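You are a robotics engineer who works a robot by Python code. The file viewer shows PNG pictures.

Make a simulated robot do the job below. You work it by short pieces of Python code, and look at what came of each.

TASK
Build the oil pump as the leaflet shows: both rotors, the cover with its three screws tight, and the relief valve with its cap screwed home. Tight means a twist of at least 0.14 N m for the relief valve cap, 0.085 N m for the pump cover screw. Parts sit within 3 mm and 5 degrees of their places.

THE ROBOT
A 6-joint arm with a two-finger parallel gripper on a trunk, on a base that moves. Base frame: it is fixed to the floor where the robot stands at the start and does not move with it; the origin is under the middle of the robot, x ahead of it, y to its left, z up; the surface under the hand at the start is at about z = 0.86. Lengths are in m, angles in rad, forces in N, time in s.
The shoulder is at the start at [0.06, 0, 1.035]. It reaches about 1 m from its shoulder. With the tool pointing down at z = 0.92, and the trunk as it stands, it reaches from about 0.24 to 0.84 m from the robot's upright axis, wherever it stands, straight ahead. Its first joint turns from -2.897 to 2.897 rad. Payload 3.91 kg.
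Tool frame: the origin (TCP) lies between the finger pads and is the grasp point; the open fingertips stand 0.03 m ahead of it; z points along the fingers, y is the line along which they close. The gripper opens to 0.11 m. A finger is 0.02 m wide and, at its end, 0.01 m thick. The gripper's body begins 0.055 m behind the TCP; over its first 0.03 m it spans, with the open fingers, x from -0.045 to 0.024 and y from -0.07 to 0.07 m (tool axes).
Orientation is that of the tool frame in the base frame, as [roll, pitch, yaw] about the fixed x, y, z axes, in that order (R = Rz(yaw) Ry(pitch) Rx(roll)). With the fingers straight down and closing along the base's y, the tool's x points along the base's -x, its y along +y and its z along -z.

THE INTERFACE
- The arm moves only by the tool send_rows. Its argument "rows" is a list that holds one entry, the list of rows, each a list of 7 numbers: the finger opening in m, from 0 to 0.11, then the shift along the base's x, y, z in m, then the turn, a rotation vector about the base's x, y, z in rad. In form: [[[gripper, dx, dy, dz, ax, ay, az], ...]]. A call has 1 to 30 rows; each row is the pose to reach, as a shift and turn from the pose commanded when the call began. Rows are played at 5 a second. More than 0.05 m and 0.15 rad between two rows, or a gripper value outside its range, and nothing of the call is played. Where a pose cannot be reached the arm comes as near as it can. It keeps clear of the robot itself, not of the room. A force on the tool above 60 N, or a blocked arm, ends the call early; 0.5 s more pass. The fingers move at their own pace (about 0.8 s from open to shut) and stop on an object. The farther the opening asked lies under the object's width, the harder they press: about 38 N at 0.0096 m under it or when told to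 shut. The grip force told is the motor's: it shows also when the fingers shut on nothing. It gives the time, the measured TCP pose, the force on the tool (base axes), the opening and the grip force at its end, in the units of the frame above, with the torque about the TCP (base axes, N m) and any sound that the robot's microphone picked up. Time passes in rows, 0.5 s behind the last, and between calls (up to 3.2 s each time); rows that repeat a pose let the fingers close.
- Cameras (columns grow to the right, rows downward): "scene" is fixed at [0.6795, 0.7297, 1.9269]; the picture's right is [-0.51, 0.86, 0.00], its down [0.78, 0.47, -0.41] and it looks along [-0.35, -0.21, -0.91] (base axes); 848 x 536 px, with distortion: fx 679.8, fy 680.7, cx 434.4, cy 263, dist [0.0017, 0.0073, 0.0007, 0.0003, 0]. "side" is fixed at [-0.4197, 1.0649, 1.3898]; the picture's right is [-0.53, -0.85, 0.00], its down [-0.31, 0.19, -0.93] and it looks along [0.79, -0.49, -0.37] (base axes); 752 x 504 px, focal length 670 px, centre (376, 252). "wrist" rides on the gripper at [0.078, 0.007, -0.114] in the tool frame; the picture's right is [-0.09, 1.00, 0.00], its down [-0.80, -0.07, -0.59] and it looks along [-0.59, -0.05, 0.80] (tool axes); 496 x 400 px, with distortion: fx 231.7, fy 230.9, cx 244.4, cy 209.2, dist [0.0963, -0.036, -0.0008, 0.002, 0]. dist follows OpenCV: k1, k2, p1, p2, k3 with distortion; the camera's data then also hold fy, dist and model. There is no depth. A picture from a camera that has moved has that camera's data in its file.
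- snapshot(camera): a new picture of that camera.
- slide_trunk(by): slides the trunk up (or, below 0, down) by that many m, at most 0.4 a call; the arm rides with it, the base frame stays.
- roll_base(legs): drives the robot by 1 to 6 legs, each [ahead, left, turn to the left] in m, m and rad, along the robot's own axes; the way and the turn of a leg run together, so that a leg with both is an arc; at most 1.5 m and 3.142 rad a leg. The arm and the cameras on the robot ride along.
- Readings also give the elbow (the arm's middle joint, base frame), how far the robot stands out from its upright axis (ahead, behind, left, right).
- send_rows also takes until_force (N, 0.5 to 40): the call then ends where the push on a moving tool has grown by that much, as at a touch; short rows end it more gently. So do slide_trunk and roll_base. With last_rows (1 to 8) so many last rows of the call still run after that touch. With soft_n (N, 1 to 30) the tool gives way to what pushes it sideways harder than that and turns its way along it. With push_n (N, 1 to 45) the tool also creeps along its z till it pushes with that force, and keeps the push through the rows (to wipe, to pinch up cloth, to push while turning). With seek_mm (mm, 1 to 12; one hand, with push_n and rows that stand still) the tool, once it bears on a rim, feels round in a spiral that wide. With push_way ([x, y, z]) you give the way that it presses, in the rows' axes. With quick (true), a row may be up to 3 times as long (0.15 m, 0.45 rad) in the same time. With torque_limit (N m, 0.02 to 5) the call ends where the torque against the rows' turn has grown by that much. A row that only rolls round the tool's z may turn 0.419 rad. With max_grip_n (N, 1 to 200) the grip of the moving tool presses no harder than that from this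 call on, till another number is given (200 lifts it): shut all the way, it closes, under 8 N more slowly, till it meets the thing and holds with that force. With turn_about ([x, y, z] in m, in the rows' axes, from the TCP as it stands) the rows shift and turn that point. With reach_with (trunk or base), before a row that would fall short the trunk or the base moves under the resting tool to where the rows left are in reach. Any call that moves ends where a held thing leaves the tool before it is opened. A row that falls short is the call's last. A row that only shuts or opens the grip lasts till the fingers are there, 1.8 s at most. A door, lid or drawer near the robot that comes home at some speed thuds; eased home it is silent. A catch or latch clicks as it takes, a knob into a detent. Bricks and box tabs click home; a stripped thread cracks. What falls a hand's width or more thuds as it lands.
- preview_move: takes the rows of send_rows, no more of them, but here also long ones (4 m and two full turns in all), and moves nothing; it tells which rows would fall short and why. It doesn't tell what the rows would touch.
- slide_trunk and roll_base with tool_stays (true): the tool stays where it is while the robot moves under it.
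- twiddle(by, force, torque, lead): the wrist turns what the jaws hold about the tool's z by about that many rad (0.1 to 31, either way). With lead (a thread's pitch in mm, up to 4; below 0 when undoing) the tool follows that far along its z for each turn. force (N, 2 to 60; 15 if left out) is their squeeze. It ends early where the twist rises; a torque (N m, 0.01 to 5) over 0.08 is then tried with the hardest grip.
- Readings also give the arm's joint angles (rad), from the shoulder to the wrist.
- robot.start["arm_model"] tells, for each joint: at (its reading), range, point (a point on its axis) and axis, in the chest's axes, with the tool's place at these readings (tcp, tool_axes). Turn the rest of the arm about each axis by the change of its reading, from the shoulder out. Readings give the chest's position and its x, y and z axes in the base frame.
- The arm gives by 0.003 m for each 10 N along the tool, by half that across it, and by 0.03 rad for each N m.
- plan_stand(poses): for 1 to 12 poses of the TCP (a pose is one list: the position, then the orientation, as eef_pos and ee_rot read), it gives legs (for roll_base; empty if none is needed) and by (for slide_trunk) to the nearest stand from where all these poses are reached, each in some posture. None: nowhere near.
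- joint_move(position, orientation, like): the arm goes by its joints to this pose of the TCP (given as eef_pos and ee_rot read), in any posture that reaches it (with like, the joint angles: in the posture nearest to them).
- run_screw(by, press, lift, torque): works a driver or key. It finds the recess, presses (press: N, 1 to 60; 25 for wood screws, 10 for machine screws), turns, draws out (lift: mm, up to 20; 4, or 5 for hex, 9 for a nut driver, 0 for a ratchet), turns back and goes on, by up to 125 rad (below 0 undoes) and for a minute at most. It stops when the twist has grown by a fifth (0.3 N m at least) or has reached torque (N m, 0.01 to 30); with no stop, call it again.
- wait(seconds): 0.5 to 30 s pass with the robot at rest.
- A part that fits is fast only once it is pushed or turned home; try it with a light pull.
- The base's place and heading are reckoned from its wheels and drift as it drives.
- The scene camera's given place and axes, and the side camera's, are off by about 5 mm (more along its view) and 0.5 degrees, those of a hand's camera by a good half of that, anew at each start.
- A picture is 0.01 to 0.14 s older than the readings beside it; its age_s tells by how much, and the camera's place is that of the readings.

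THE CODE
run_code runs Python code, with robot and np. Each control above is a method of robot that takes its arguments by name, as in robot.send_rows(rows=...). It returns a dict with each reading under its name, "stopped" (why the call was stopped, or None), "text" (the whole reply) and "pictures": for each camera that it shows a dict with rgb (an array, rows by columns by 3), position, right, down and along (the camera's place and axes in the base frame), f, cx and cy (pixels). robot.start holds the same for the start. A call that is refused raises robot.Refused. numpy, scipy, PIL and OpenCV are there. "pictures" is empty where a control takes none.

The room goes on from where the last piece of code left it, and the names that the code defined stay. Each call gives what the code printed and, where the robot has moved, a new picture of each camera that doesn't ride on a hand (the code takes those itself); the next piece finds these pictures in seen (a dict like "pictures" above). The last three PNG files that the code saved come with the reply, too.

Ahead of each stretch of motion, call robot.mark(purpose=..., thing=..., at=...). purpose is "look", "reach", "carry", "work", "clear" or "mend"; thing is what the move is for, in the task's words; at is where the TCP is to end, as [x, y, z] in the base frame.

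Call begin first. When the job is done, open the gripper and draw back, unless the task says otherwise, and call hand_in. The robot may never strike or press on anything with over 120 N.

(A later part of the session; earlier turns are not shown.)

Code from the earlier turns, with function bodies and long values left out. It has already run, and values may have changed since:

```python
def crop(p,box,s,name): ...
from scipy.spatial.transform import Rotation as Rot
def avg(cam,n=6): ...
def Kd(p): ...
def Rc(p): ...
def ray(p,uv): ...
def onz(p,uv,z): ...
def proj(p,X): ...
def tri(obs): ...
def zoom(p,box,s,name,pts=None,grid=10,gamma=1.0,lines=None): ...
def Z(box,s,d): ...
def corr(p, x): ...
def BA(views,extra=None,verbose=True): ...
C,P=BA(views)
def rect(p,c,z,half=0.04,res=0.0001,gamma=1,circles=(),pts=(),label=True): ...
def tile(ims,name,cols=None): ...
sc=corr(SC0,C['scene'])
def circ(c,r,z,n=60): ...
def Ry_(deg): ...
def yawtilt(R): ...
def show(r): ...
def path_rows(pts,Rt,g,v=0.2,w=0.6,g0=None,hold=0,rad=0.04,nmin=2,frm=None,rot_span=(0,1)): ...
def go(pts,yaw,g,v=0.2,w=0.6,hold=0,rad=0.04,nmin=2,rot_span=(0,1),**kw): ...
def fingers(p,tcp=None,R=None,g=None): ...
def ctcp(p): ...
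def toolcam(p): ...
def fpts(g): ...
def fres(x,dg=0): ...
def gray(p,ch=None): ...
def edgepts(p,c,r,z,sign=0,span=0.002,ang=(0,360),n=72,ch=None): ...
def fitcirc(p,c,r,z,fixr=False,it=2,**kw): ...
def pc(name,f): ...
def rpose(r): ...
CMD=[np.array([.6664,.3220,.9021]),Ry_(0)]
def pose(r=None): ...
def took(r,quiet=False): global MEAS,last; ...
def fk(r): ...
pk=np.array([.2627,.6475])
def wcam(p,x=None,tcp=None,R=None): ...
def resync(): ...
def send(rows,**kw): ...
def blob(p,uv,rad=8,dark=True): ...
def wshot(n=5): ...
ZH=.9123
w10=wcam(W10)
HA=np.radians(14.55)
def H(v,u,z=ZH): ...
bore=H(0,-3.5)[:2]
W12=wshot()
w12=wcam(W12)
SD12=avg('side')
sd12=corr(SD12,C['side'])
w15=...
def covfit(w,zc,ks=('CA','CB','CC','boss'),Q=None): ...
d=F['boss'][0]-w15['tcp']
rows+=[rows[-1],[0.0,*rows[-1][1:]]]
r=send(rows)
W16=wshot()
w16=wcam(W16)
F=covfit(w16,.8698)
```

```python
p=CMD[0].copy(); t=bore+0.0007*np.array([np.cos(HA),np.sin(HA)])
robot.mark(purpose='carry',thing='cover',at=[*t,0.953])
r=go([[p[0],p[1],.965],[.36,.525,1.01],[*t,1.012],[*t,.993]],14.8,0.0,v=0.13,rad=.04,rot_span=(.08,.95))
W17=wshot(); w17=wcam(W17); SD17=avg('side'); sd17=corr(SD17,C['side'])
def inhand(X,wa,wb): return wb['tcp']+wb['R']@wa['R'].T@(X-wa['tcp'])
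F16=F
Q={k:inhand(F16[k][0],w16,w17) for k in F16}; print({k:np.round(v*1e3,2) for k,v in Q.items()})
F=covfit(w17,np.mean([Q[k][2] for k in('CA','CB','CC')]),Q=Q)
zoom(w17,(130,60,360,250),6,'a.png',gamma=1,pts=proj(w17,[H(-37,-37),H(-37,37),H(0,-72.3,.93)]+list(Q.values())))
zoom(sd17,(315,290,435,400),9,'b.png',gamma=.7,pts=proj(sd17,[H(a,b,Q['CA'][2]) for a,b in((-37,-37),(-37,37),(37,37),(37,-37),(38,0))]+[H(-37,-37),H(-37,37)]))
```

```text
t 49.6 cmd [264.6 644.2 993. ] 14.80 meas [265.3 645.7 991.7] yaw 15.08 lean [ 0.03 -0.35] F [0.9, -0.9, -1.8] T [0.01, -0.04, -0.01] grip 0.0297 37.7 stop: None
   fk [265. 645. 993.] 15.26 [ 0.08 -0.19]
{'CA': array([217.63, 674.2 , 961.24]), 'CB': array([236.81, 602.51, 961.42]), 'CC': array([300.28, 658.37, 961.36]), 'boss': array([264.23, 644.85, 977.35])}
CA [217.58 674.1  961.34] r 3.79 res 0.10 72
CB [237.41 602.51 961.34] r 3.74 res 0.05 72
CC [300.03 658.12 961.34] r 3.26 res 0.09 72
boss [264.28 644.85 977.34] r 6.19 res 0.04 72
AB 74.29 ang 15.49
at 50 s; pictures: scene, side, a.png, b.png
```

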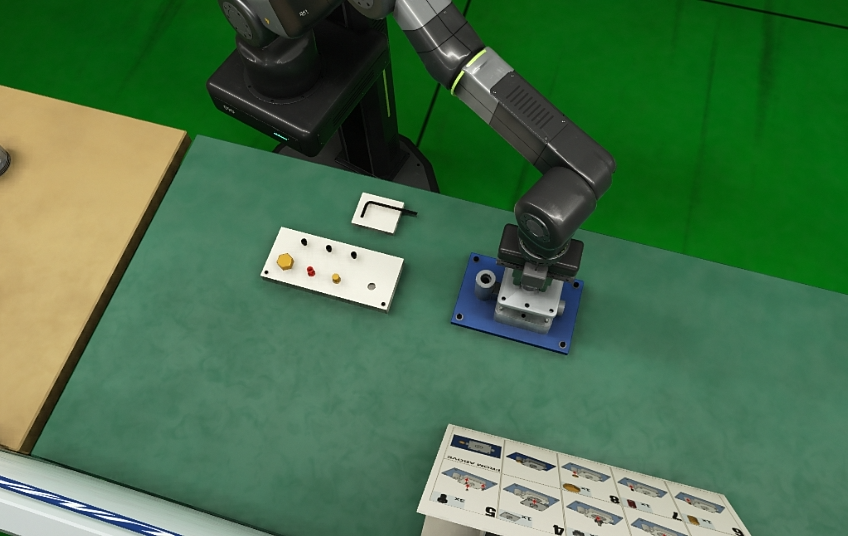

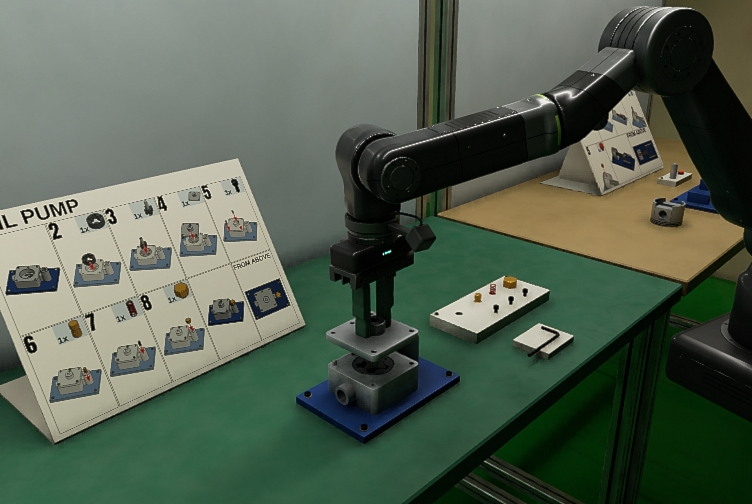

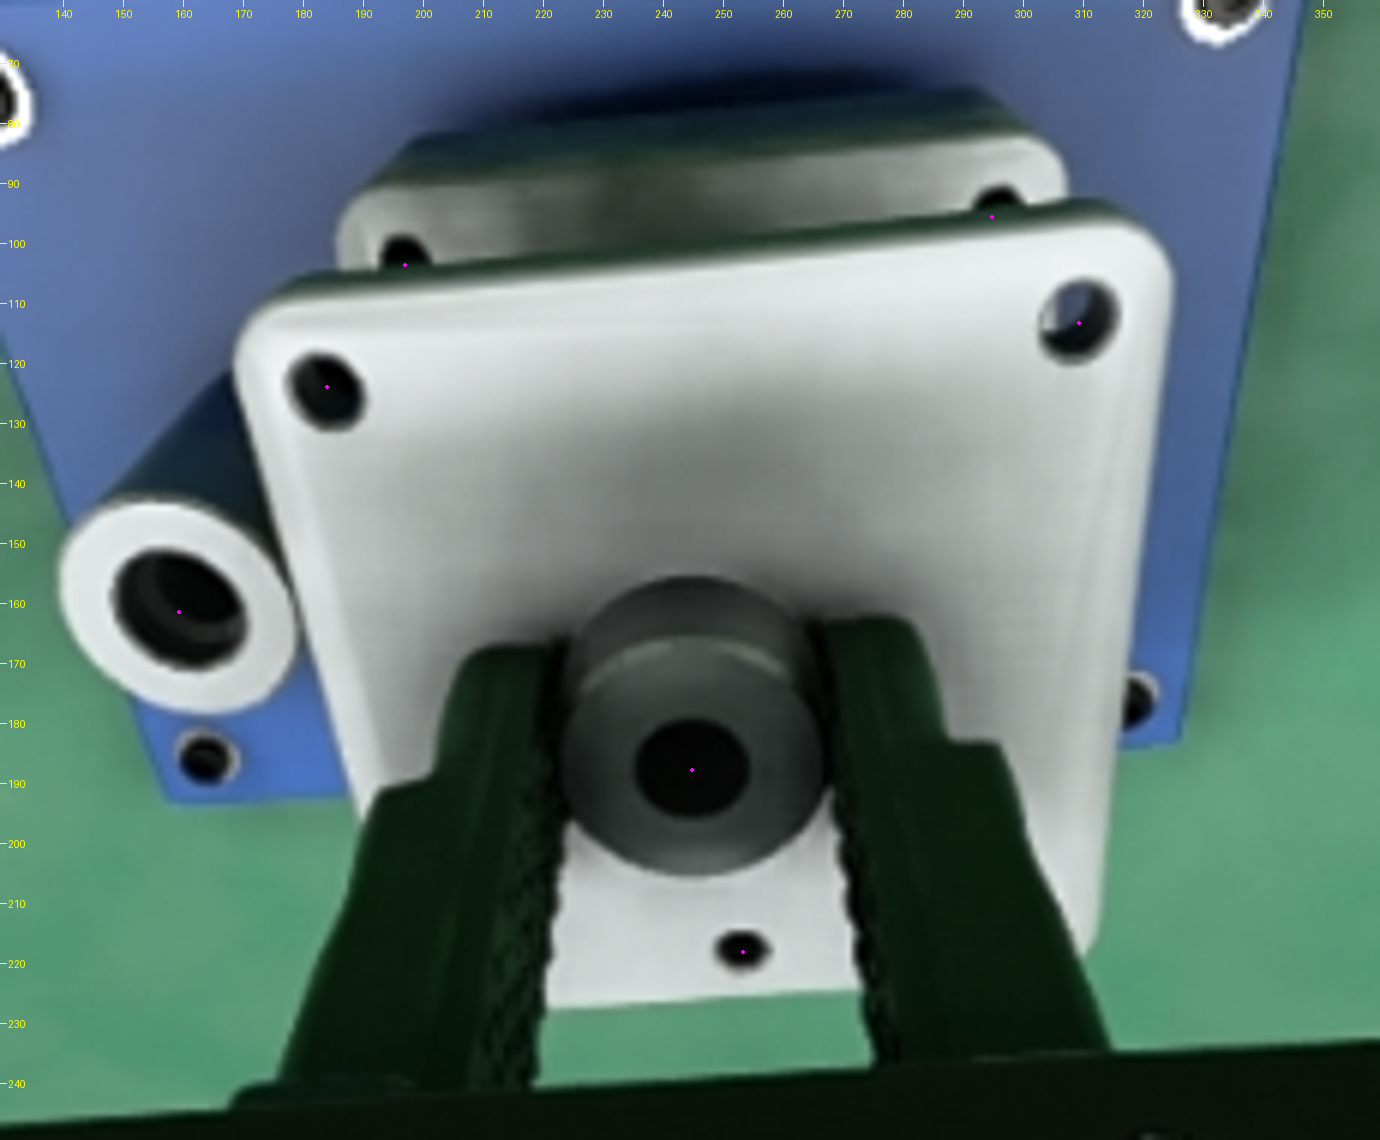

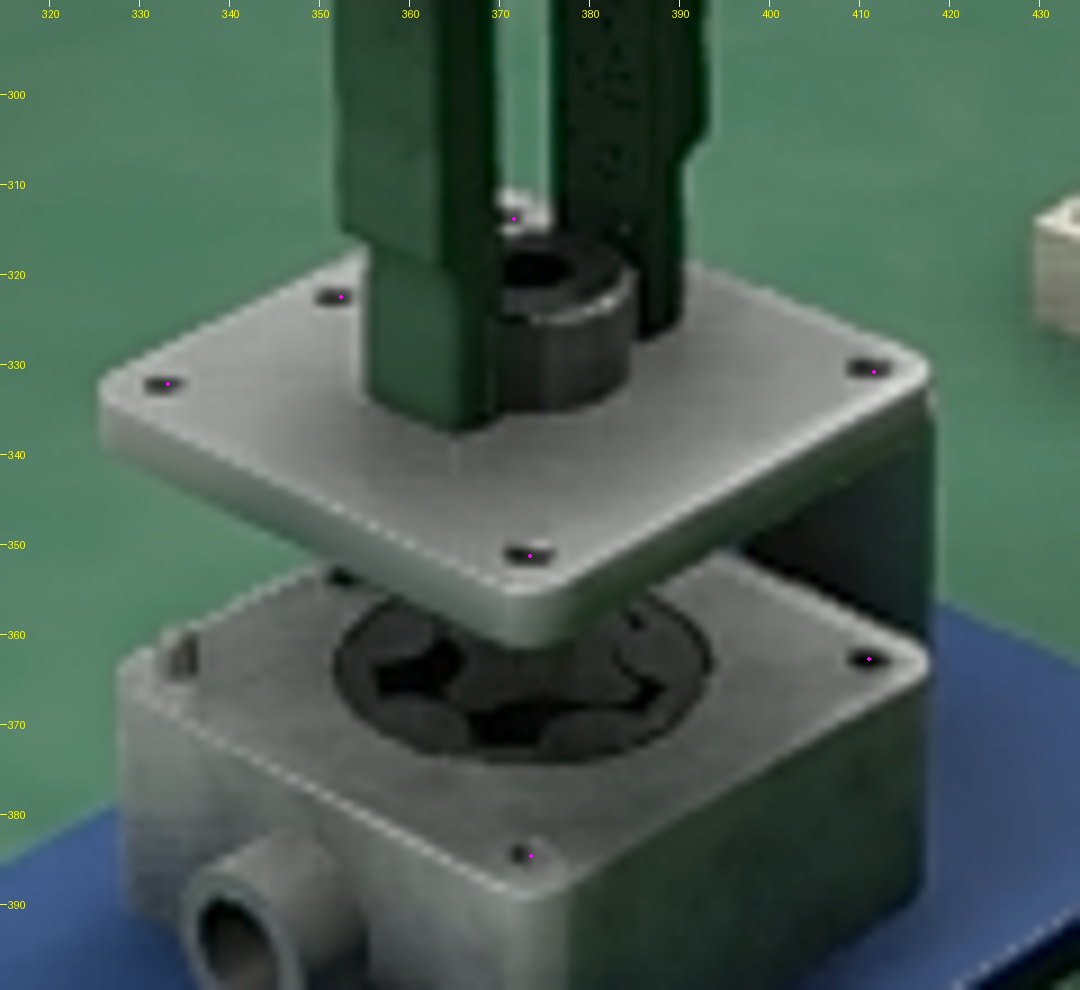

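```python
pc('tower',fitcirc(w17,P['tower'],.0087,.930,sign=1,it=3)); print(H(0,-72.3))
p=CMD[0]+[-.0005,-.0006,0]
Rt=Rot.from_euler('x',0.15,degrees=True).as_matrix()@Ry_(14.3)
r=go([[p[0],p[1],.9905],[p[0],p[1],.949]],Rt,0.0,v=0.02,rad=.002,rot_span=(0,.1),until_force=5)
W18=wshot(); w18=wcam(W18); SD18=avg('side'); sd18=corr(SD18,C['side'])
Q={k:inhand(F16[k][0],w16,w18) for k in F16}; print({k:np.round(v*1e3,2) for k,v in Q.items()})
zoom(w18,(110,60,360,250),5.5,'a.png',gamma=1,pts=proj(w18,[H(0,-72.3,.93)]+list(Q.values())))
zoom(sd18,(315,290,435,400),9,'b.png',gamma=.7,pts=proj(sd18,[H(a,b,Q['CA'][2]) for a,b in((-37,-37),(-37,37),(37,37),(37,-37),(38,0))]))
```

```text
tower [281.08 577.6  930.  ] r 8.72 res 0.05 72
[0.28116355 0.57741875 0.9123    ]
t 53.1 cmd [264.1 643.6 949. ] 14.30 meas [264.7 645.1 952.3] yaw 14.53 lean [-0.14 -0.12] F [0.5, 1.5, 0.1] T [-0.07, 0.06, 0.0] grip 0.0297 37.8 stop: stopped in row 15: the force on the tool changed by as much as was asked; the commanded pose now lies on the row's line, as far along as the tool got
   > stopped in row 15: the force on the tool changed by as much as was asked; the commanded pose now lies on the row's line, as far along as the tool got
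   fk [265.2 643.6 953.3] 14.58 [-0.1   0.02]
   resync [265.  644.1 953. ]
{'CA': array([218.16, 673.57, 921.83]), 'CB': array([236.49, 601.66, 921.68]), 'CC': array([300.62, 656.76, 921.63]), 'boss': array([264.46, 643.61, 937.69])}
at 53 s; pictures: scene, side, a.png, b.png
```

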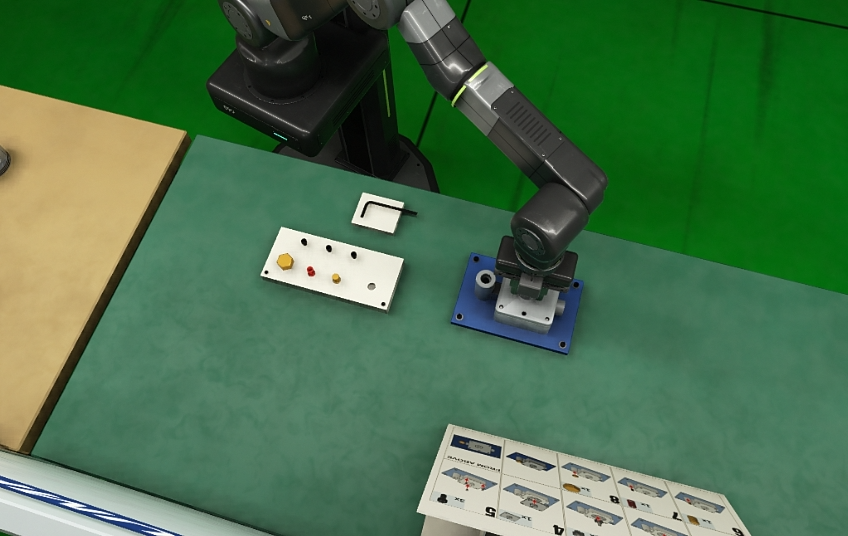

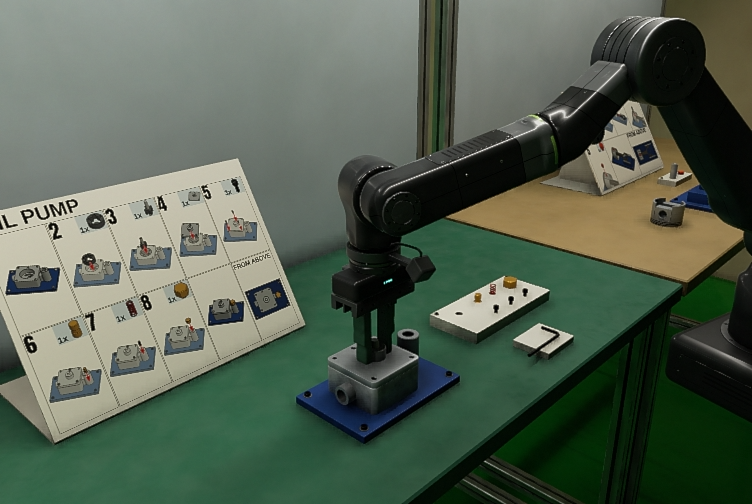

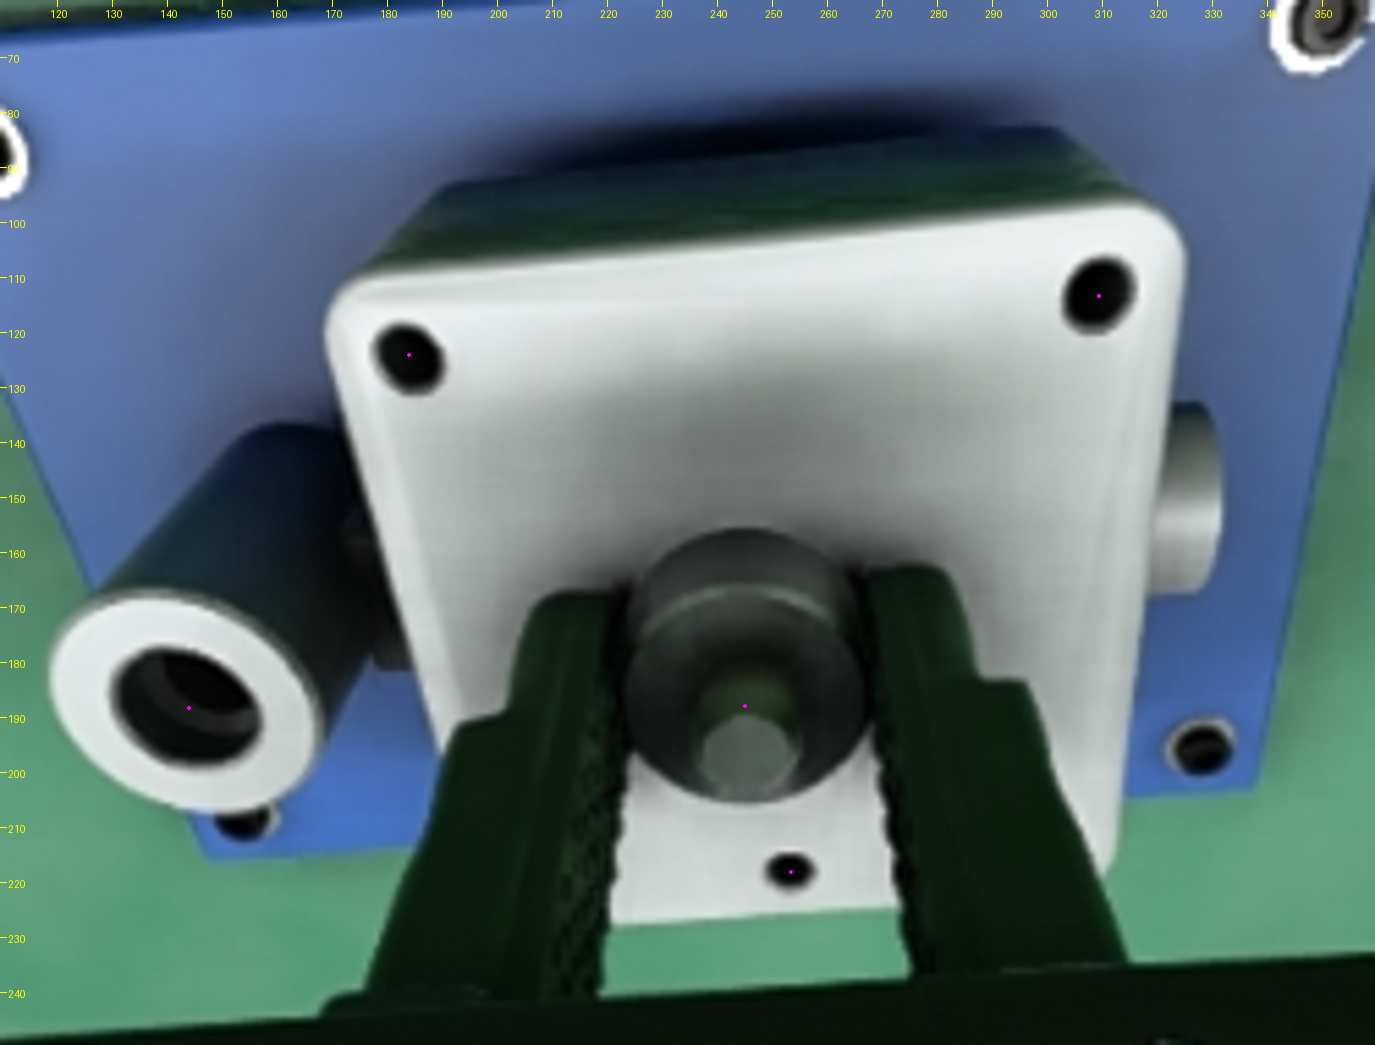

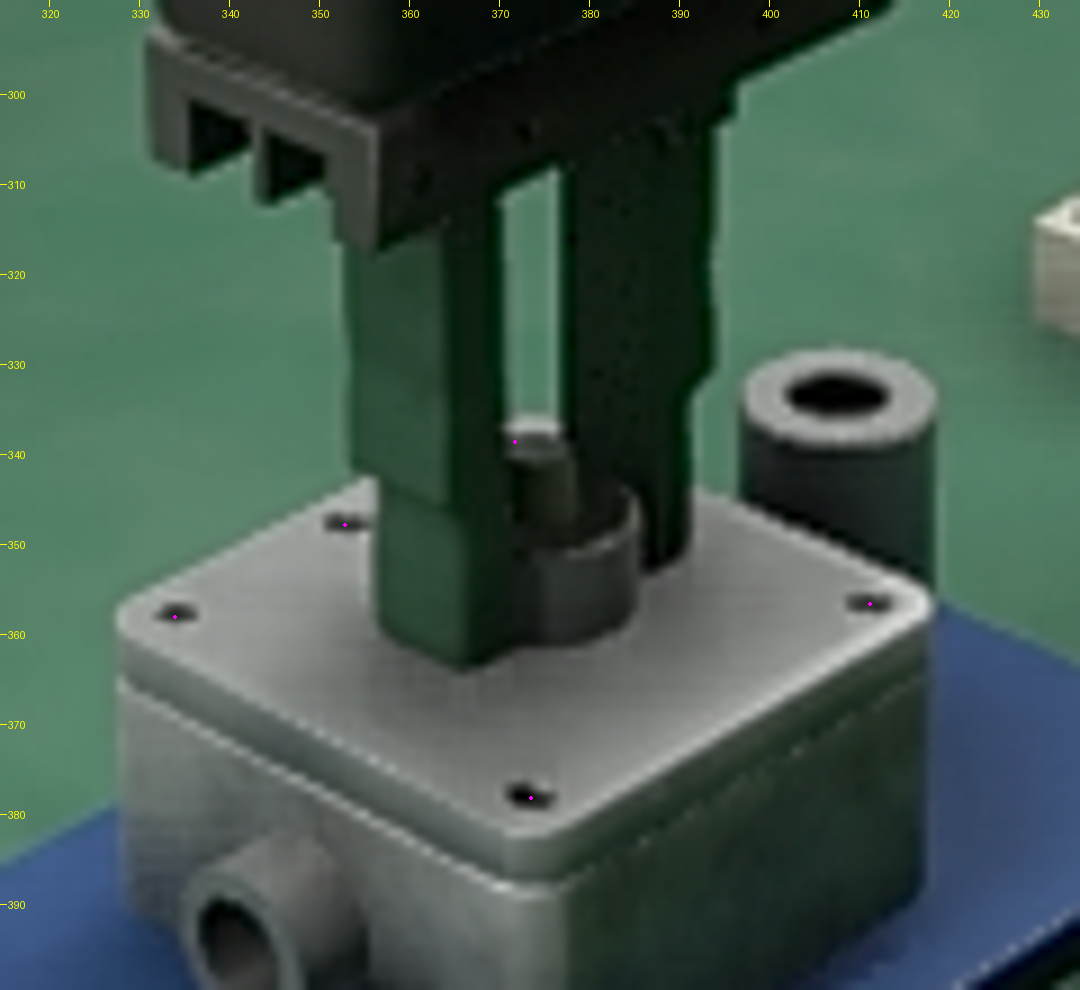

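```python
robot.mark(purpose='work',thing='cover',at=list(CMD[0]))
r=go(CMD[0]+[0,0,-.005],None,0.0,v=0.01,until_force=12)
W19=wshot(); w19=wcam(W19); SD19=avg('side'); sd19=corr(SD19,C['side'])
tile([zoom(s_,(320,335,425,400),7,None,gamma=.7) for s_ in(sd18,sd19)],'a.png')
tile([zoom(w10,(15,90,200,135),8,None,gamma=.6),zoom(w10,(15,150,200,210),8,None,gamma=.8)],'b.png',cols=1)
zoom(sd19,(465,268,540,320),18,'c.png',gamma=.6,pts=proj(sd19,[[*P[k][:2],z] for k in('s1','s2','s3','plunger','spring','cap') for z in(.88,.885,.89,.895)]))
```

```text
t 54.0 cmd [265.  644.1 948. ] 14.55 meas [264.7 645.1 952.3] yaw 14.53 lean [-0.14 -0.09] F [1.2, 0.3, 7.1] T [0.13, -0.04, -0.02] grip 0.0297 38.6 stop: None
   fk [265.2 643.7 953.8] 14.58 [-0.08  0.11]
at 54 s; pictures: scene, side, a.png, b.png, c.png
```

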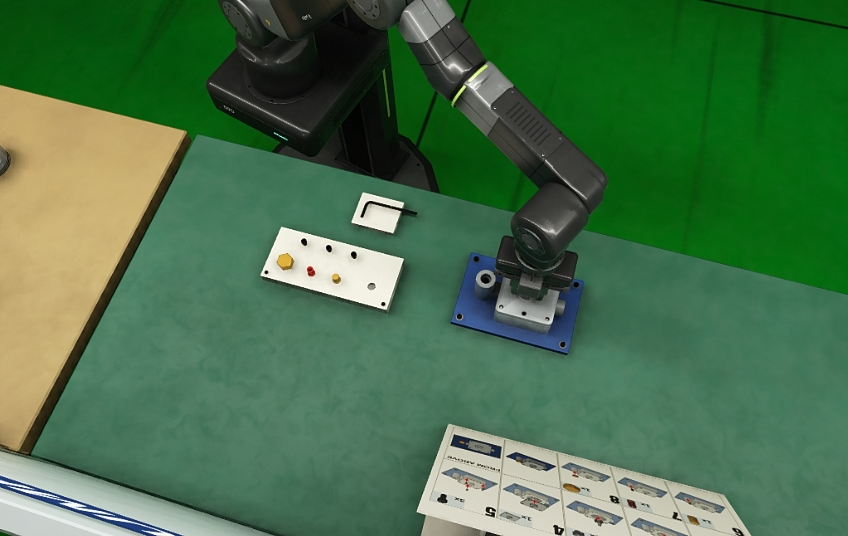

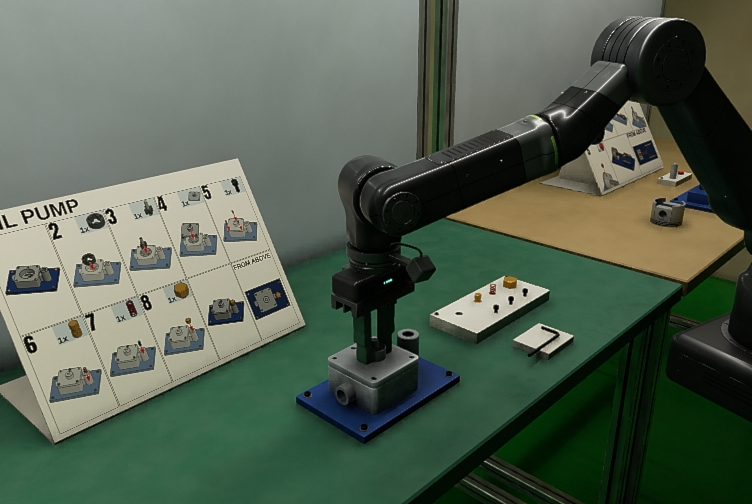

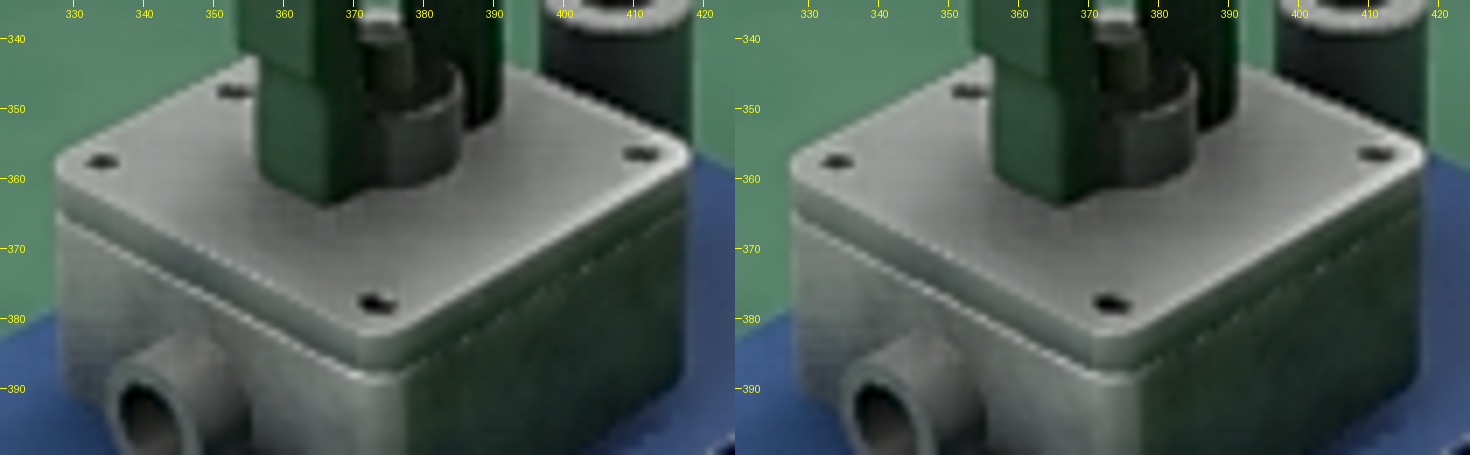

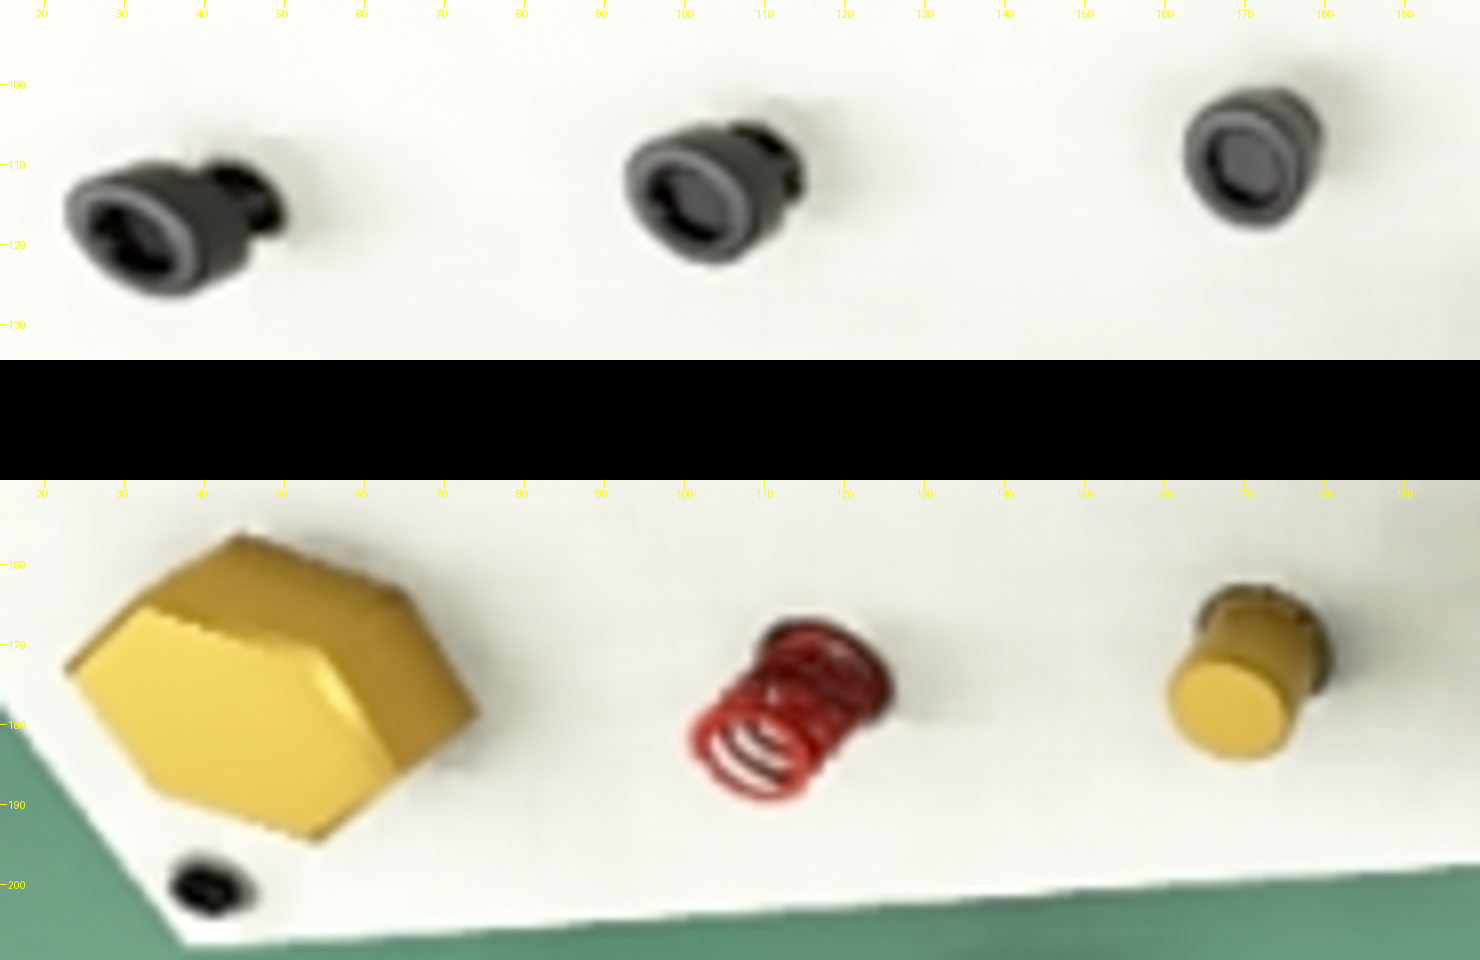

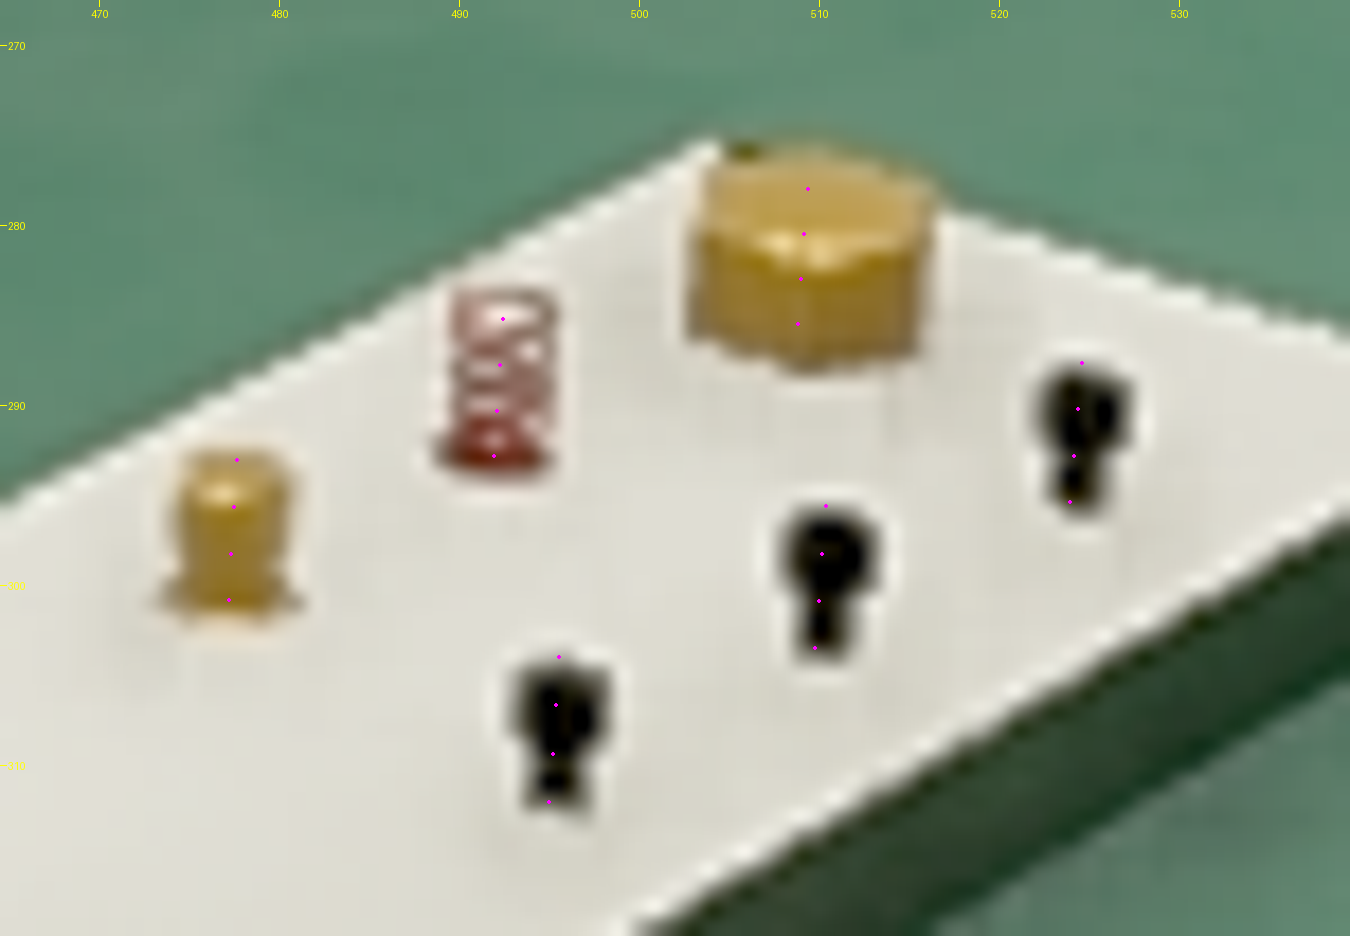

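```python
robot.mark(purpose='clear',thing='cover',at=[*CMD[0][:2],1.0])
r=send([[0.044,0,0,.003,0,0,0]])
resync(); CMD[0][2]-=.001
s3=P['s3'][:2]
robot.mark(purpose='reach',thing='pump cover screw',at=[*s3,0.916])
rows=path_rows([[*CMD[0][:2],1.0],[*s3,.975],[*s3,.935]],Ry_(14.5),0.022,v=0.22,rad=.03)
for q in rows[:4]: q[0]=0.044
r=send(rows)
W20=wshot(); w20=wcam(W20); SC20=avg('scene'); SD20=avg('side'); sc20=corr(SC20,C['scene']); sd20=corr(SD20,C['side'])
def head(w,c,z,r=.005): return [proj(w,circ(c,r,z)),proj(w,circ(c,r,z-.006))]
zoom(w20,(205,140,285,200),14,'a.png',gamma=.6,lines=head(w20,s3,.892))
ZC=.9216
for k,(a,b) in dict(A=(-37,-37),B=(-37,37),C=(38,0)).items():
    f=fitcirc(sc20,H(a,b),.0035,ZC,sign=1,it=3); print(k,np.round((f[0]-H(a,b,ZC))*1e3,2),f[1], np.round((fitcirc(sc,H(a,b),.0032,ZH,sign=1,it=3)[0]-H(a,b))*1e3,2))
tile([rect(sc20,pk,ZC,.06,res=.00015),rect(w20,s3,.892,.016,res=.00004,gamma=.5,circles=[(*s3,.005)])],'b.png')
```

```text
t 54.7 cmd [265.  644.1 951. ] 14.55 meas [263.5 645.4 952.6] yaw 14.60 lean [-0.07 -0.06] F [-0.3, 1.8, 3.4] T [-0.01, -0.04, -0.03] grip 0.0444 0.0 stop: None
   fk [263.7 644.6 953.6] 14.71 [-0.06  0.15]
t 57.5 cmd [340.1 357.9 935. ] 14.50 meas [341.  358.1 933.2] yaw 14.10 lean [-0.05 -0.03] F [0.6, -0.4, -0.1] T [-0.01, 0.0, -0.01] grip 0.0225 0.0 stop: None
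   fk [341.3 357.1 934.3] 14.20 [-0.08  0.05]
A [-0.29 -0.09  0.  ] 0.003068446548885685 [-0.13  0.15  0.  ]
B [-0.34  0.06  0.  ] 0.0032975240511617164 [-0.26  0.11  0.  ]
C [-0.18 -0.24  0.  ] 0.0032790658713933844 [0.02 0.12 0.  ]
at 57 s; pictures: scene, side, a.png, b.png
```

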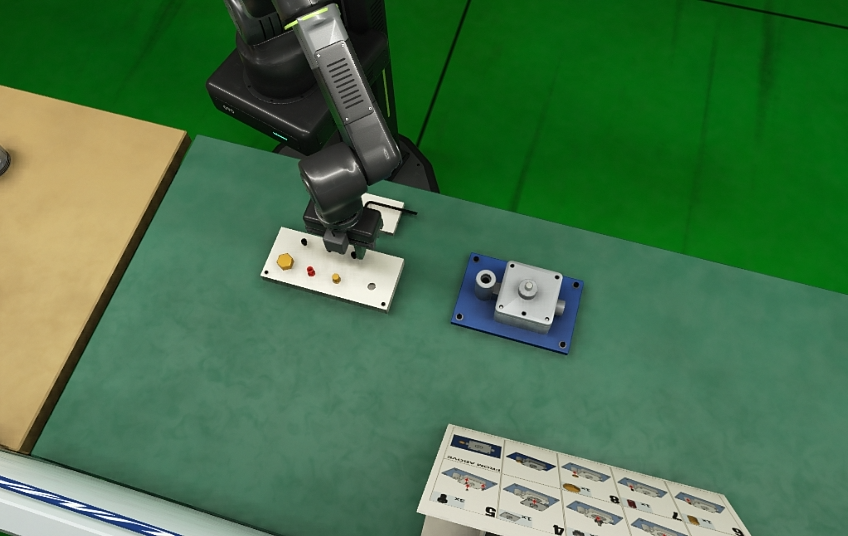

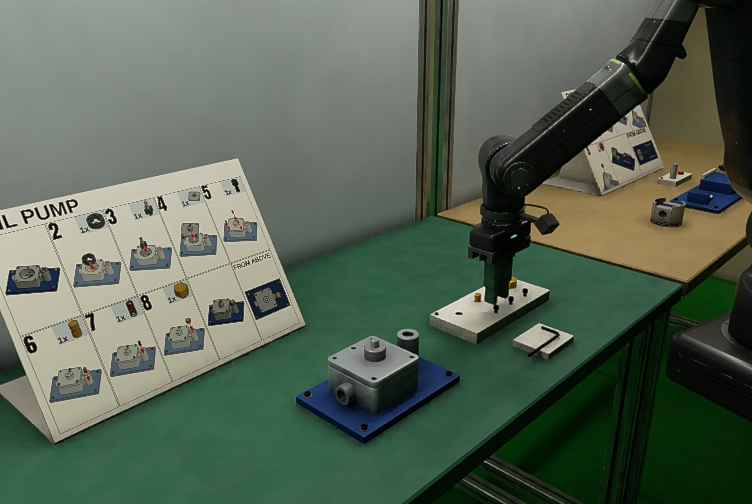

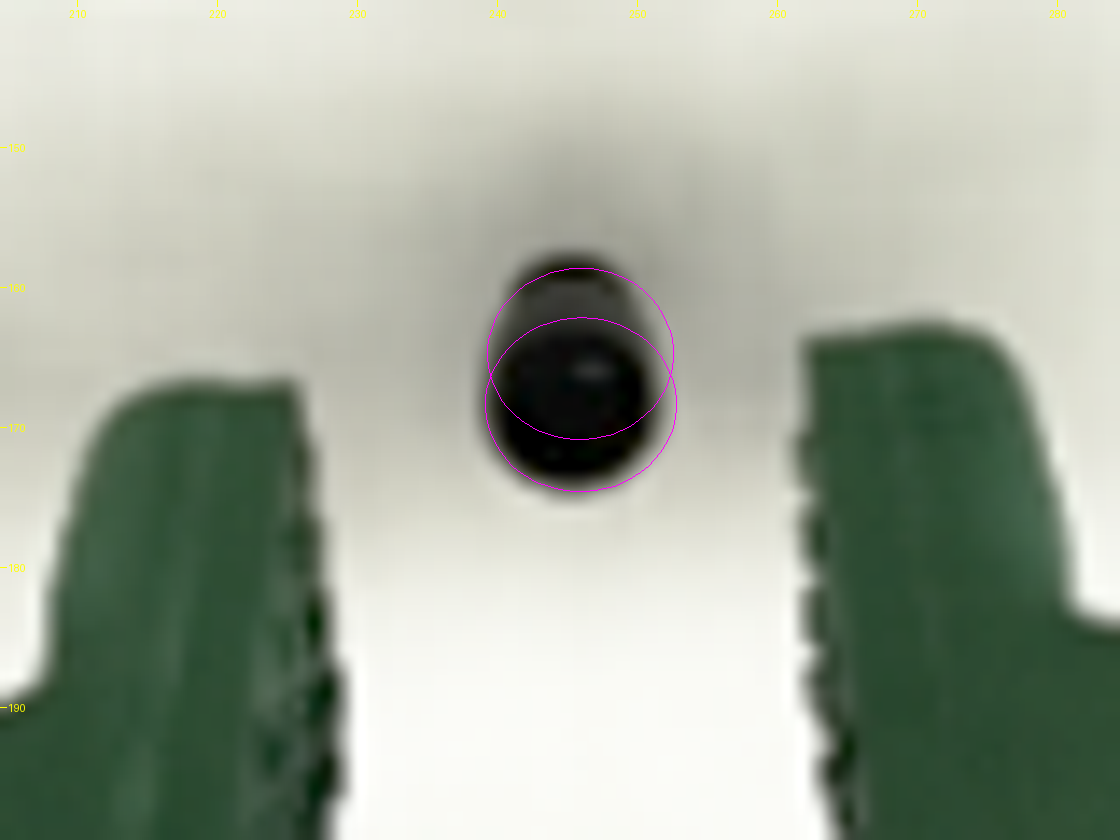

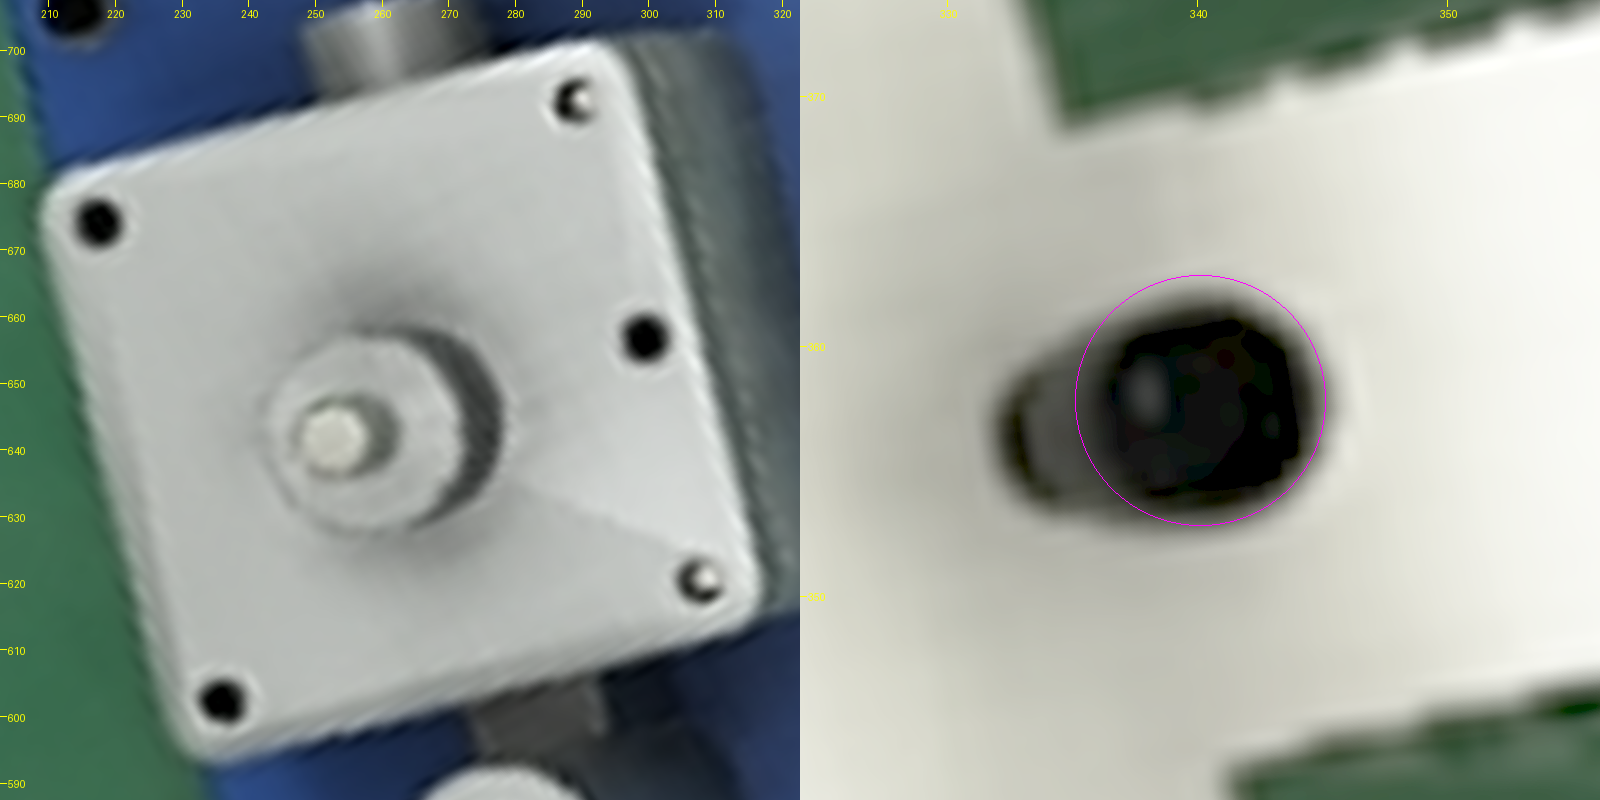

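```python
CMD[1]=Ry_(14.2)
rows=path_rows([CMD[0]+[-.0010,.0002,-.0195]],Ry_(14.5),0.0225,v=0.05)
rows+=[rows[-1],[0.0,*rows[-1][1:]]]
r=send(rows)
W21=wshot(); w21=wcam(W21); SD21=avg('side'); sd21=corr(SD21,C['side'])
zoom(w21,(205,145,285,205),14,'a.png',gamma=.5,lines=head(w21,w21['tcp'],.892))
zoom(sd21,(465,268,540,320),16,'b.png',gamma=.6,pts=proj(sd21,[[*s3,z] for z in(.88,.885,.89,.895)]),lines=fingers(sd21,w21['tcp'],w21['R'],w21['g']))
```

```text
t 58.9 cmd [339.1 358.1 915.5] 14.50 meas [340.5 358.6 913.5] yaw 14.60 lean [-0.09 -0.11] F [-0.5, 0.3, -1.0] T [-0.02, 0.01, -0.02] grip 0.0086 38.2 stop: None
   > mean force: [0.37, 0.14, 0.06]
   fk [339.5 357.5 914.6] 14.76 [-0.16 -0.1 ]
at 59 s; pictures: scene, side, a.png, b.png
```

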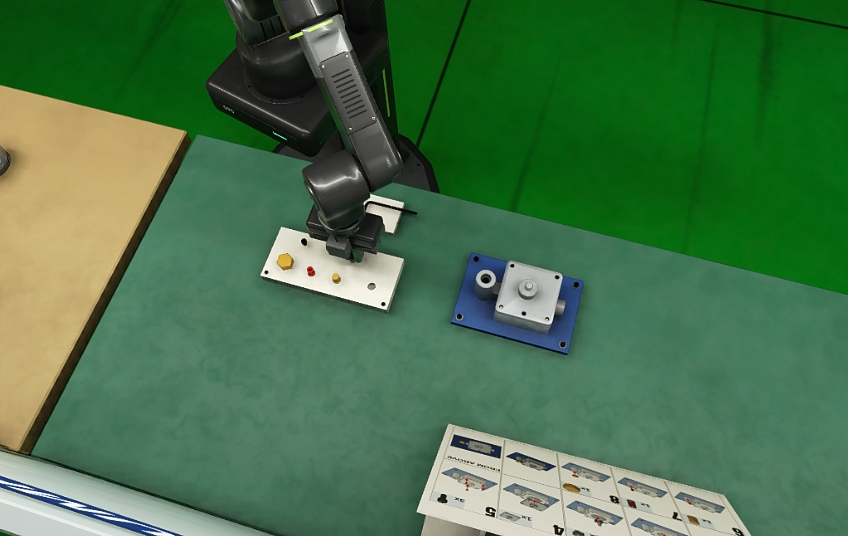

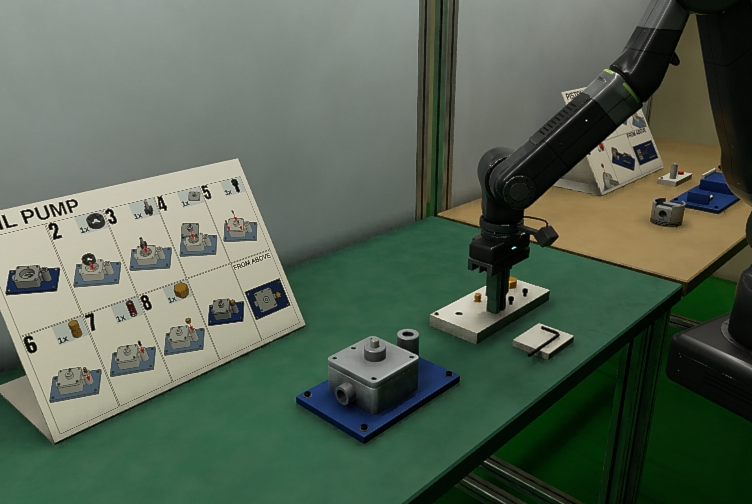

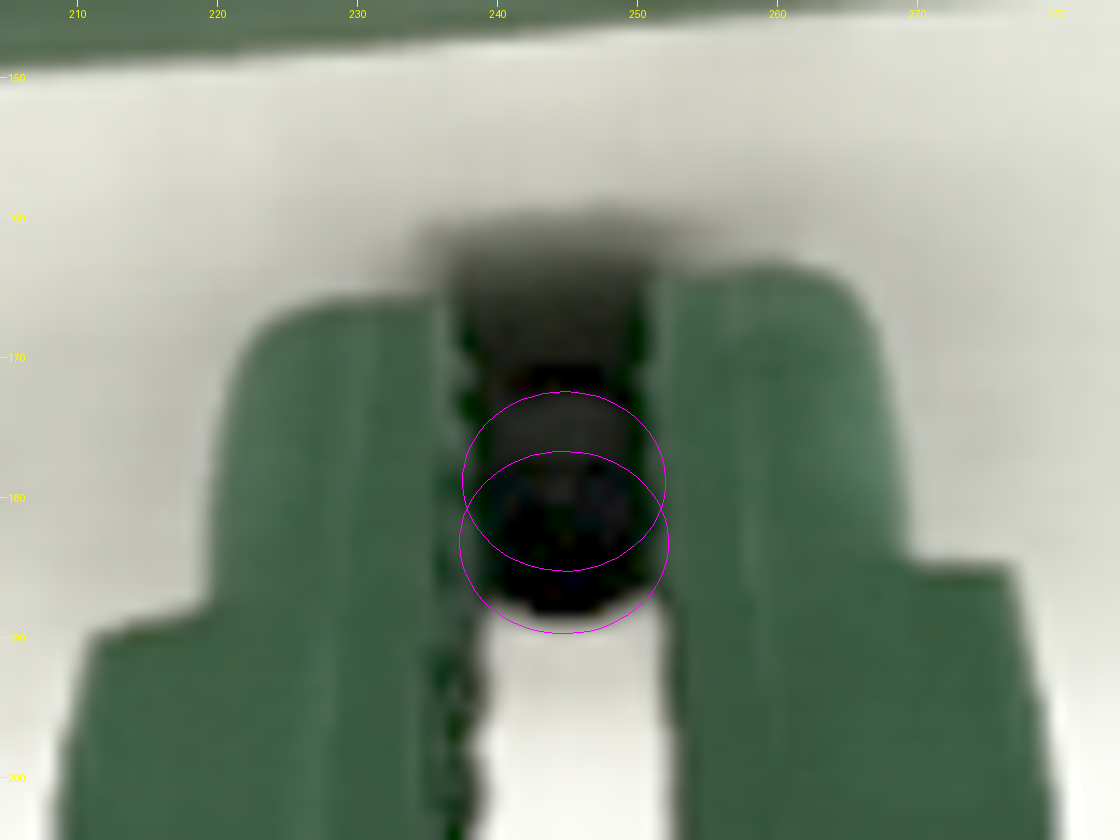

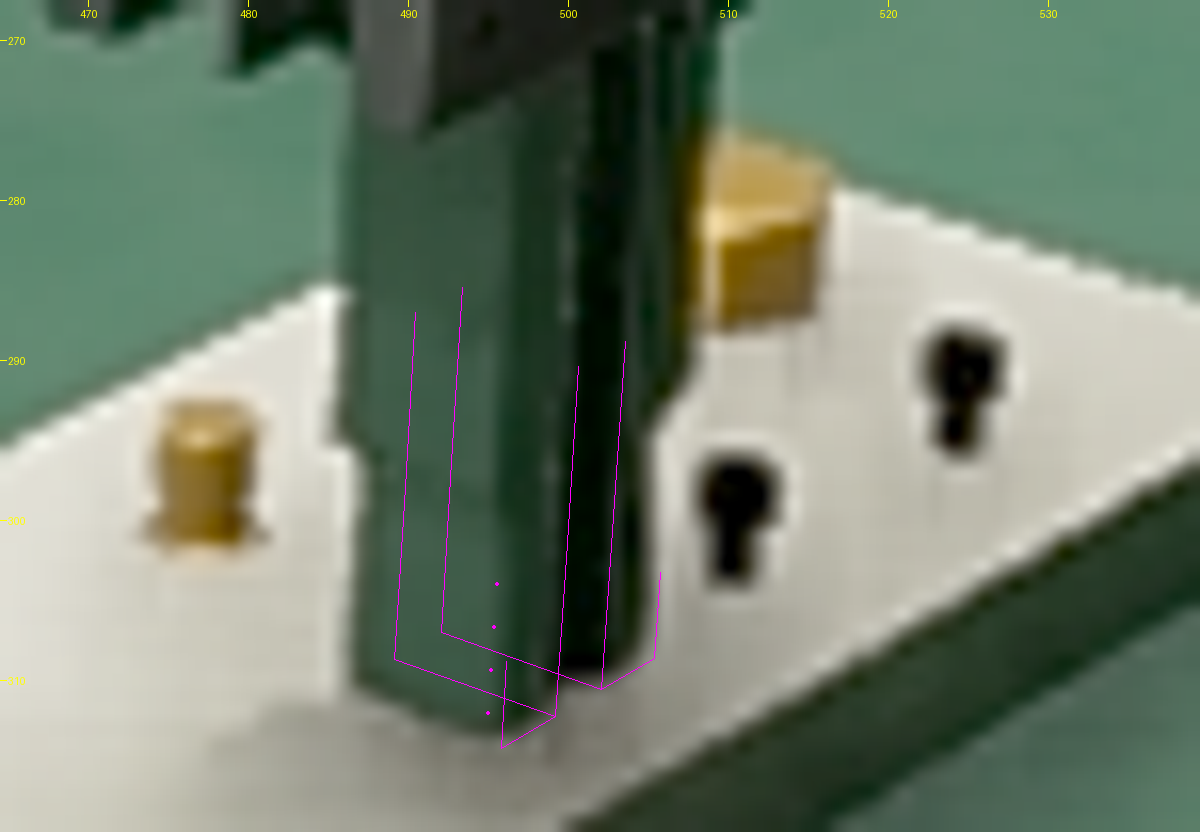

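```python
hB=H(-37,37)[:2]+[-.0002,0]; hA=H(-37,-37)[:2]+[-.0002,0]; hC=H(38,0)[:2]+[-.0001,-.0001]
def dirv(d): return np.array([np.cos(np.radians(d)),np.sin(np.radians(d))])
p=CMD[0].copy(); t=hB+0.0006*dirv(58)
robot.mark(purpose='carry',thing='pump cover screw',at=[*t,0.96])
r=go([[p[0],p[1],.985],[.26,.565,1.012],[*t,1.012],[*t,.975]],58,0.0,v=0.18,rad=.03,rot_span=(.1,.95))
W22=wshot(); w22=wcam(W22); SD22=avg('side',10); sd22=corr(SD22,C['side']); SC22=avg('scene'); sc22=corr(SC22,C['scene'])
def screwview(w,sd_,sc_,h,dz=.0226):
    T=w['tcp']+w['R']@[0,0,dz]
    a=zoom(w,(215,140,275,200),11,None,gamma=.5,lines=head(w,T,T[2])+[proj(w,circ(h,.0035,ZC))])
    u,v=proj(sd_,[*h,.93])[0].astype(int)
    b=zoom(sd_,(u-20,v-22,u+20,v+18),16.5,None,gamma=.7,pts=proj(sd_,[[*h,ZC+z] for z in np.arange(0,.03,.005)]))
    u,v=proj(sc_,[*h,.93])[0].astype(int)
    c=zoom(sc_,(u-20,v-22,u+20,v+18),16.5,None,gamma=.7,pts=proj(sc_,[[*h,ZC+z] for z in np.arange(0,.03,.005)]))
    tile([a,b],'a.png'); tile([c,zoom(w,(80,60,380,250),2.6,None,grid=20,pts=proj(w,[[*hA,ZC],[*hB,ZC],[*hC,ZC],H(0,-72.3,.93)]))],'b.png')
screwview(w22,sd22,sc22,hB)
pc('hole',fitcirc(w22,hB,.0035,ZC,sign=1,it=3)); print(hB)
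```

```text
t 62.7 cmd [218.  674.4 975. ] 58.00 meas [217.8 672.6 973.2] yaw 57.88 lean [0.16 0.05] F [-0.3, -0.4, -0.2] T [-0.02, -0.01, 0.0] grip 0.0086 37.5 stop: None
   fk [218.1 673.3 975.4] 58.08 [0.22 0.21]
hole [218.24 674.31 921.6 ] r 3.55 res 0.11 66
[0.21769132 0.67391805]
at 63 s; pictures: scene, side, a.png, b.png
```

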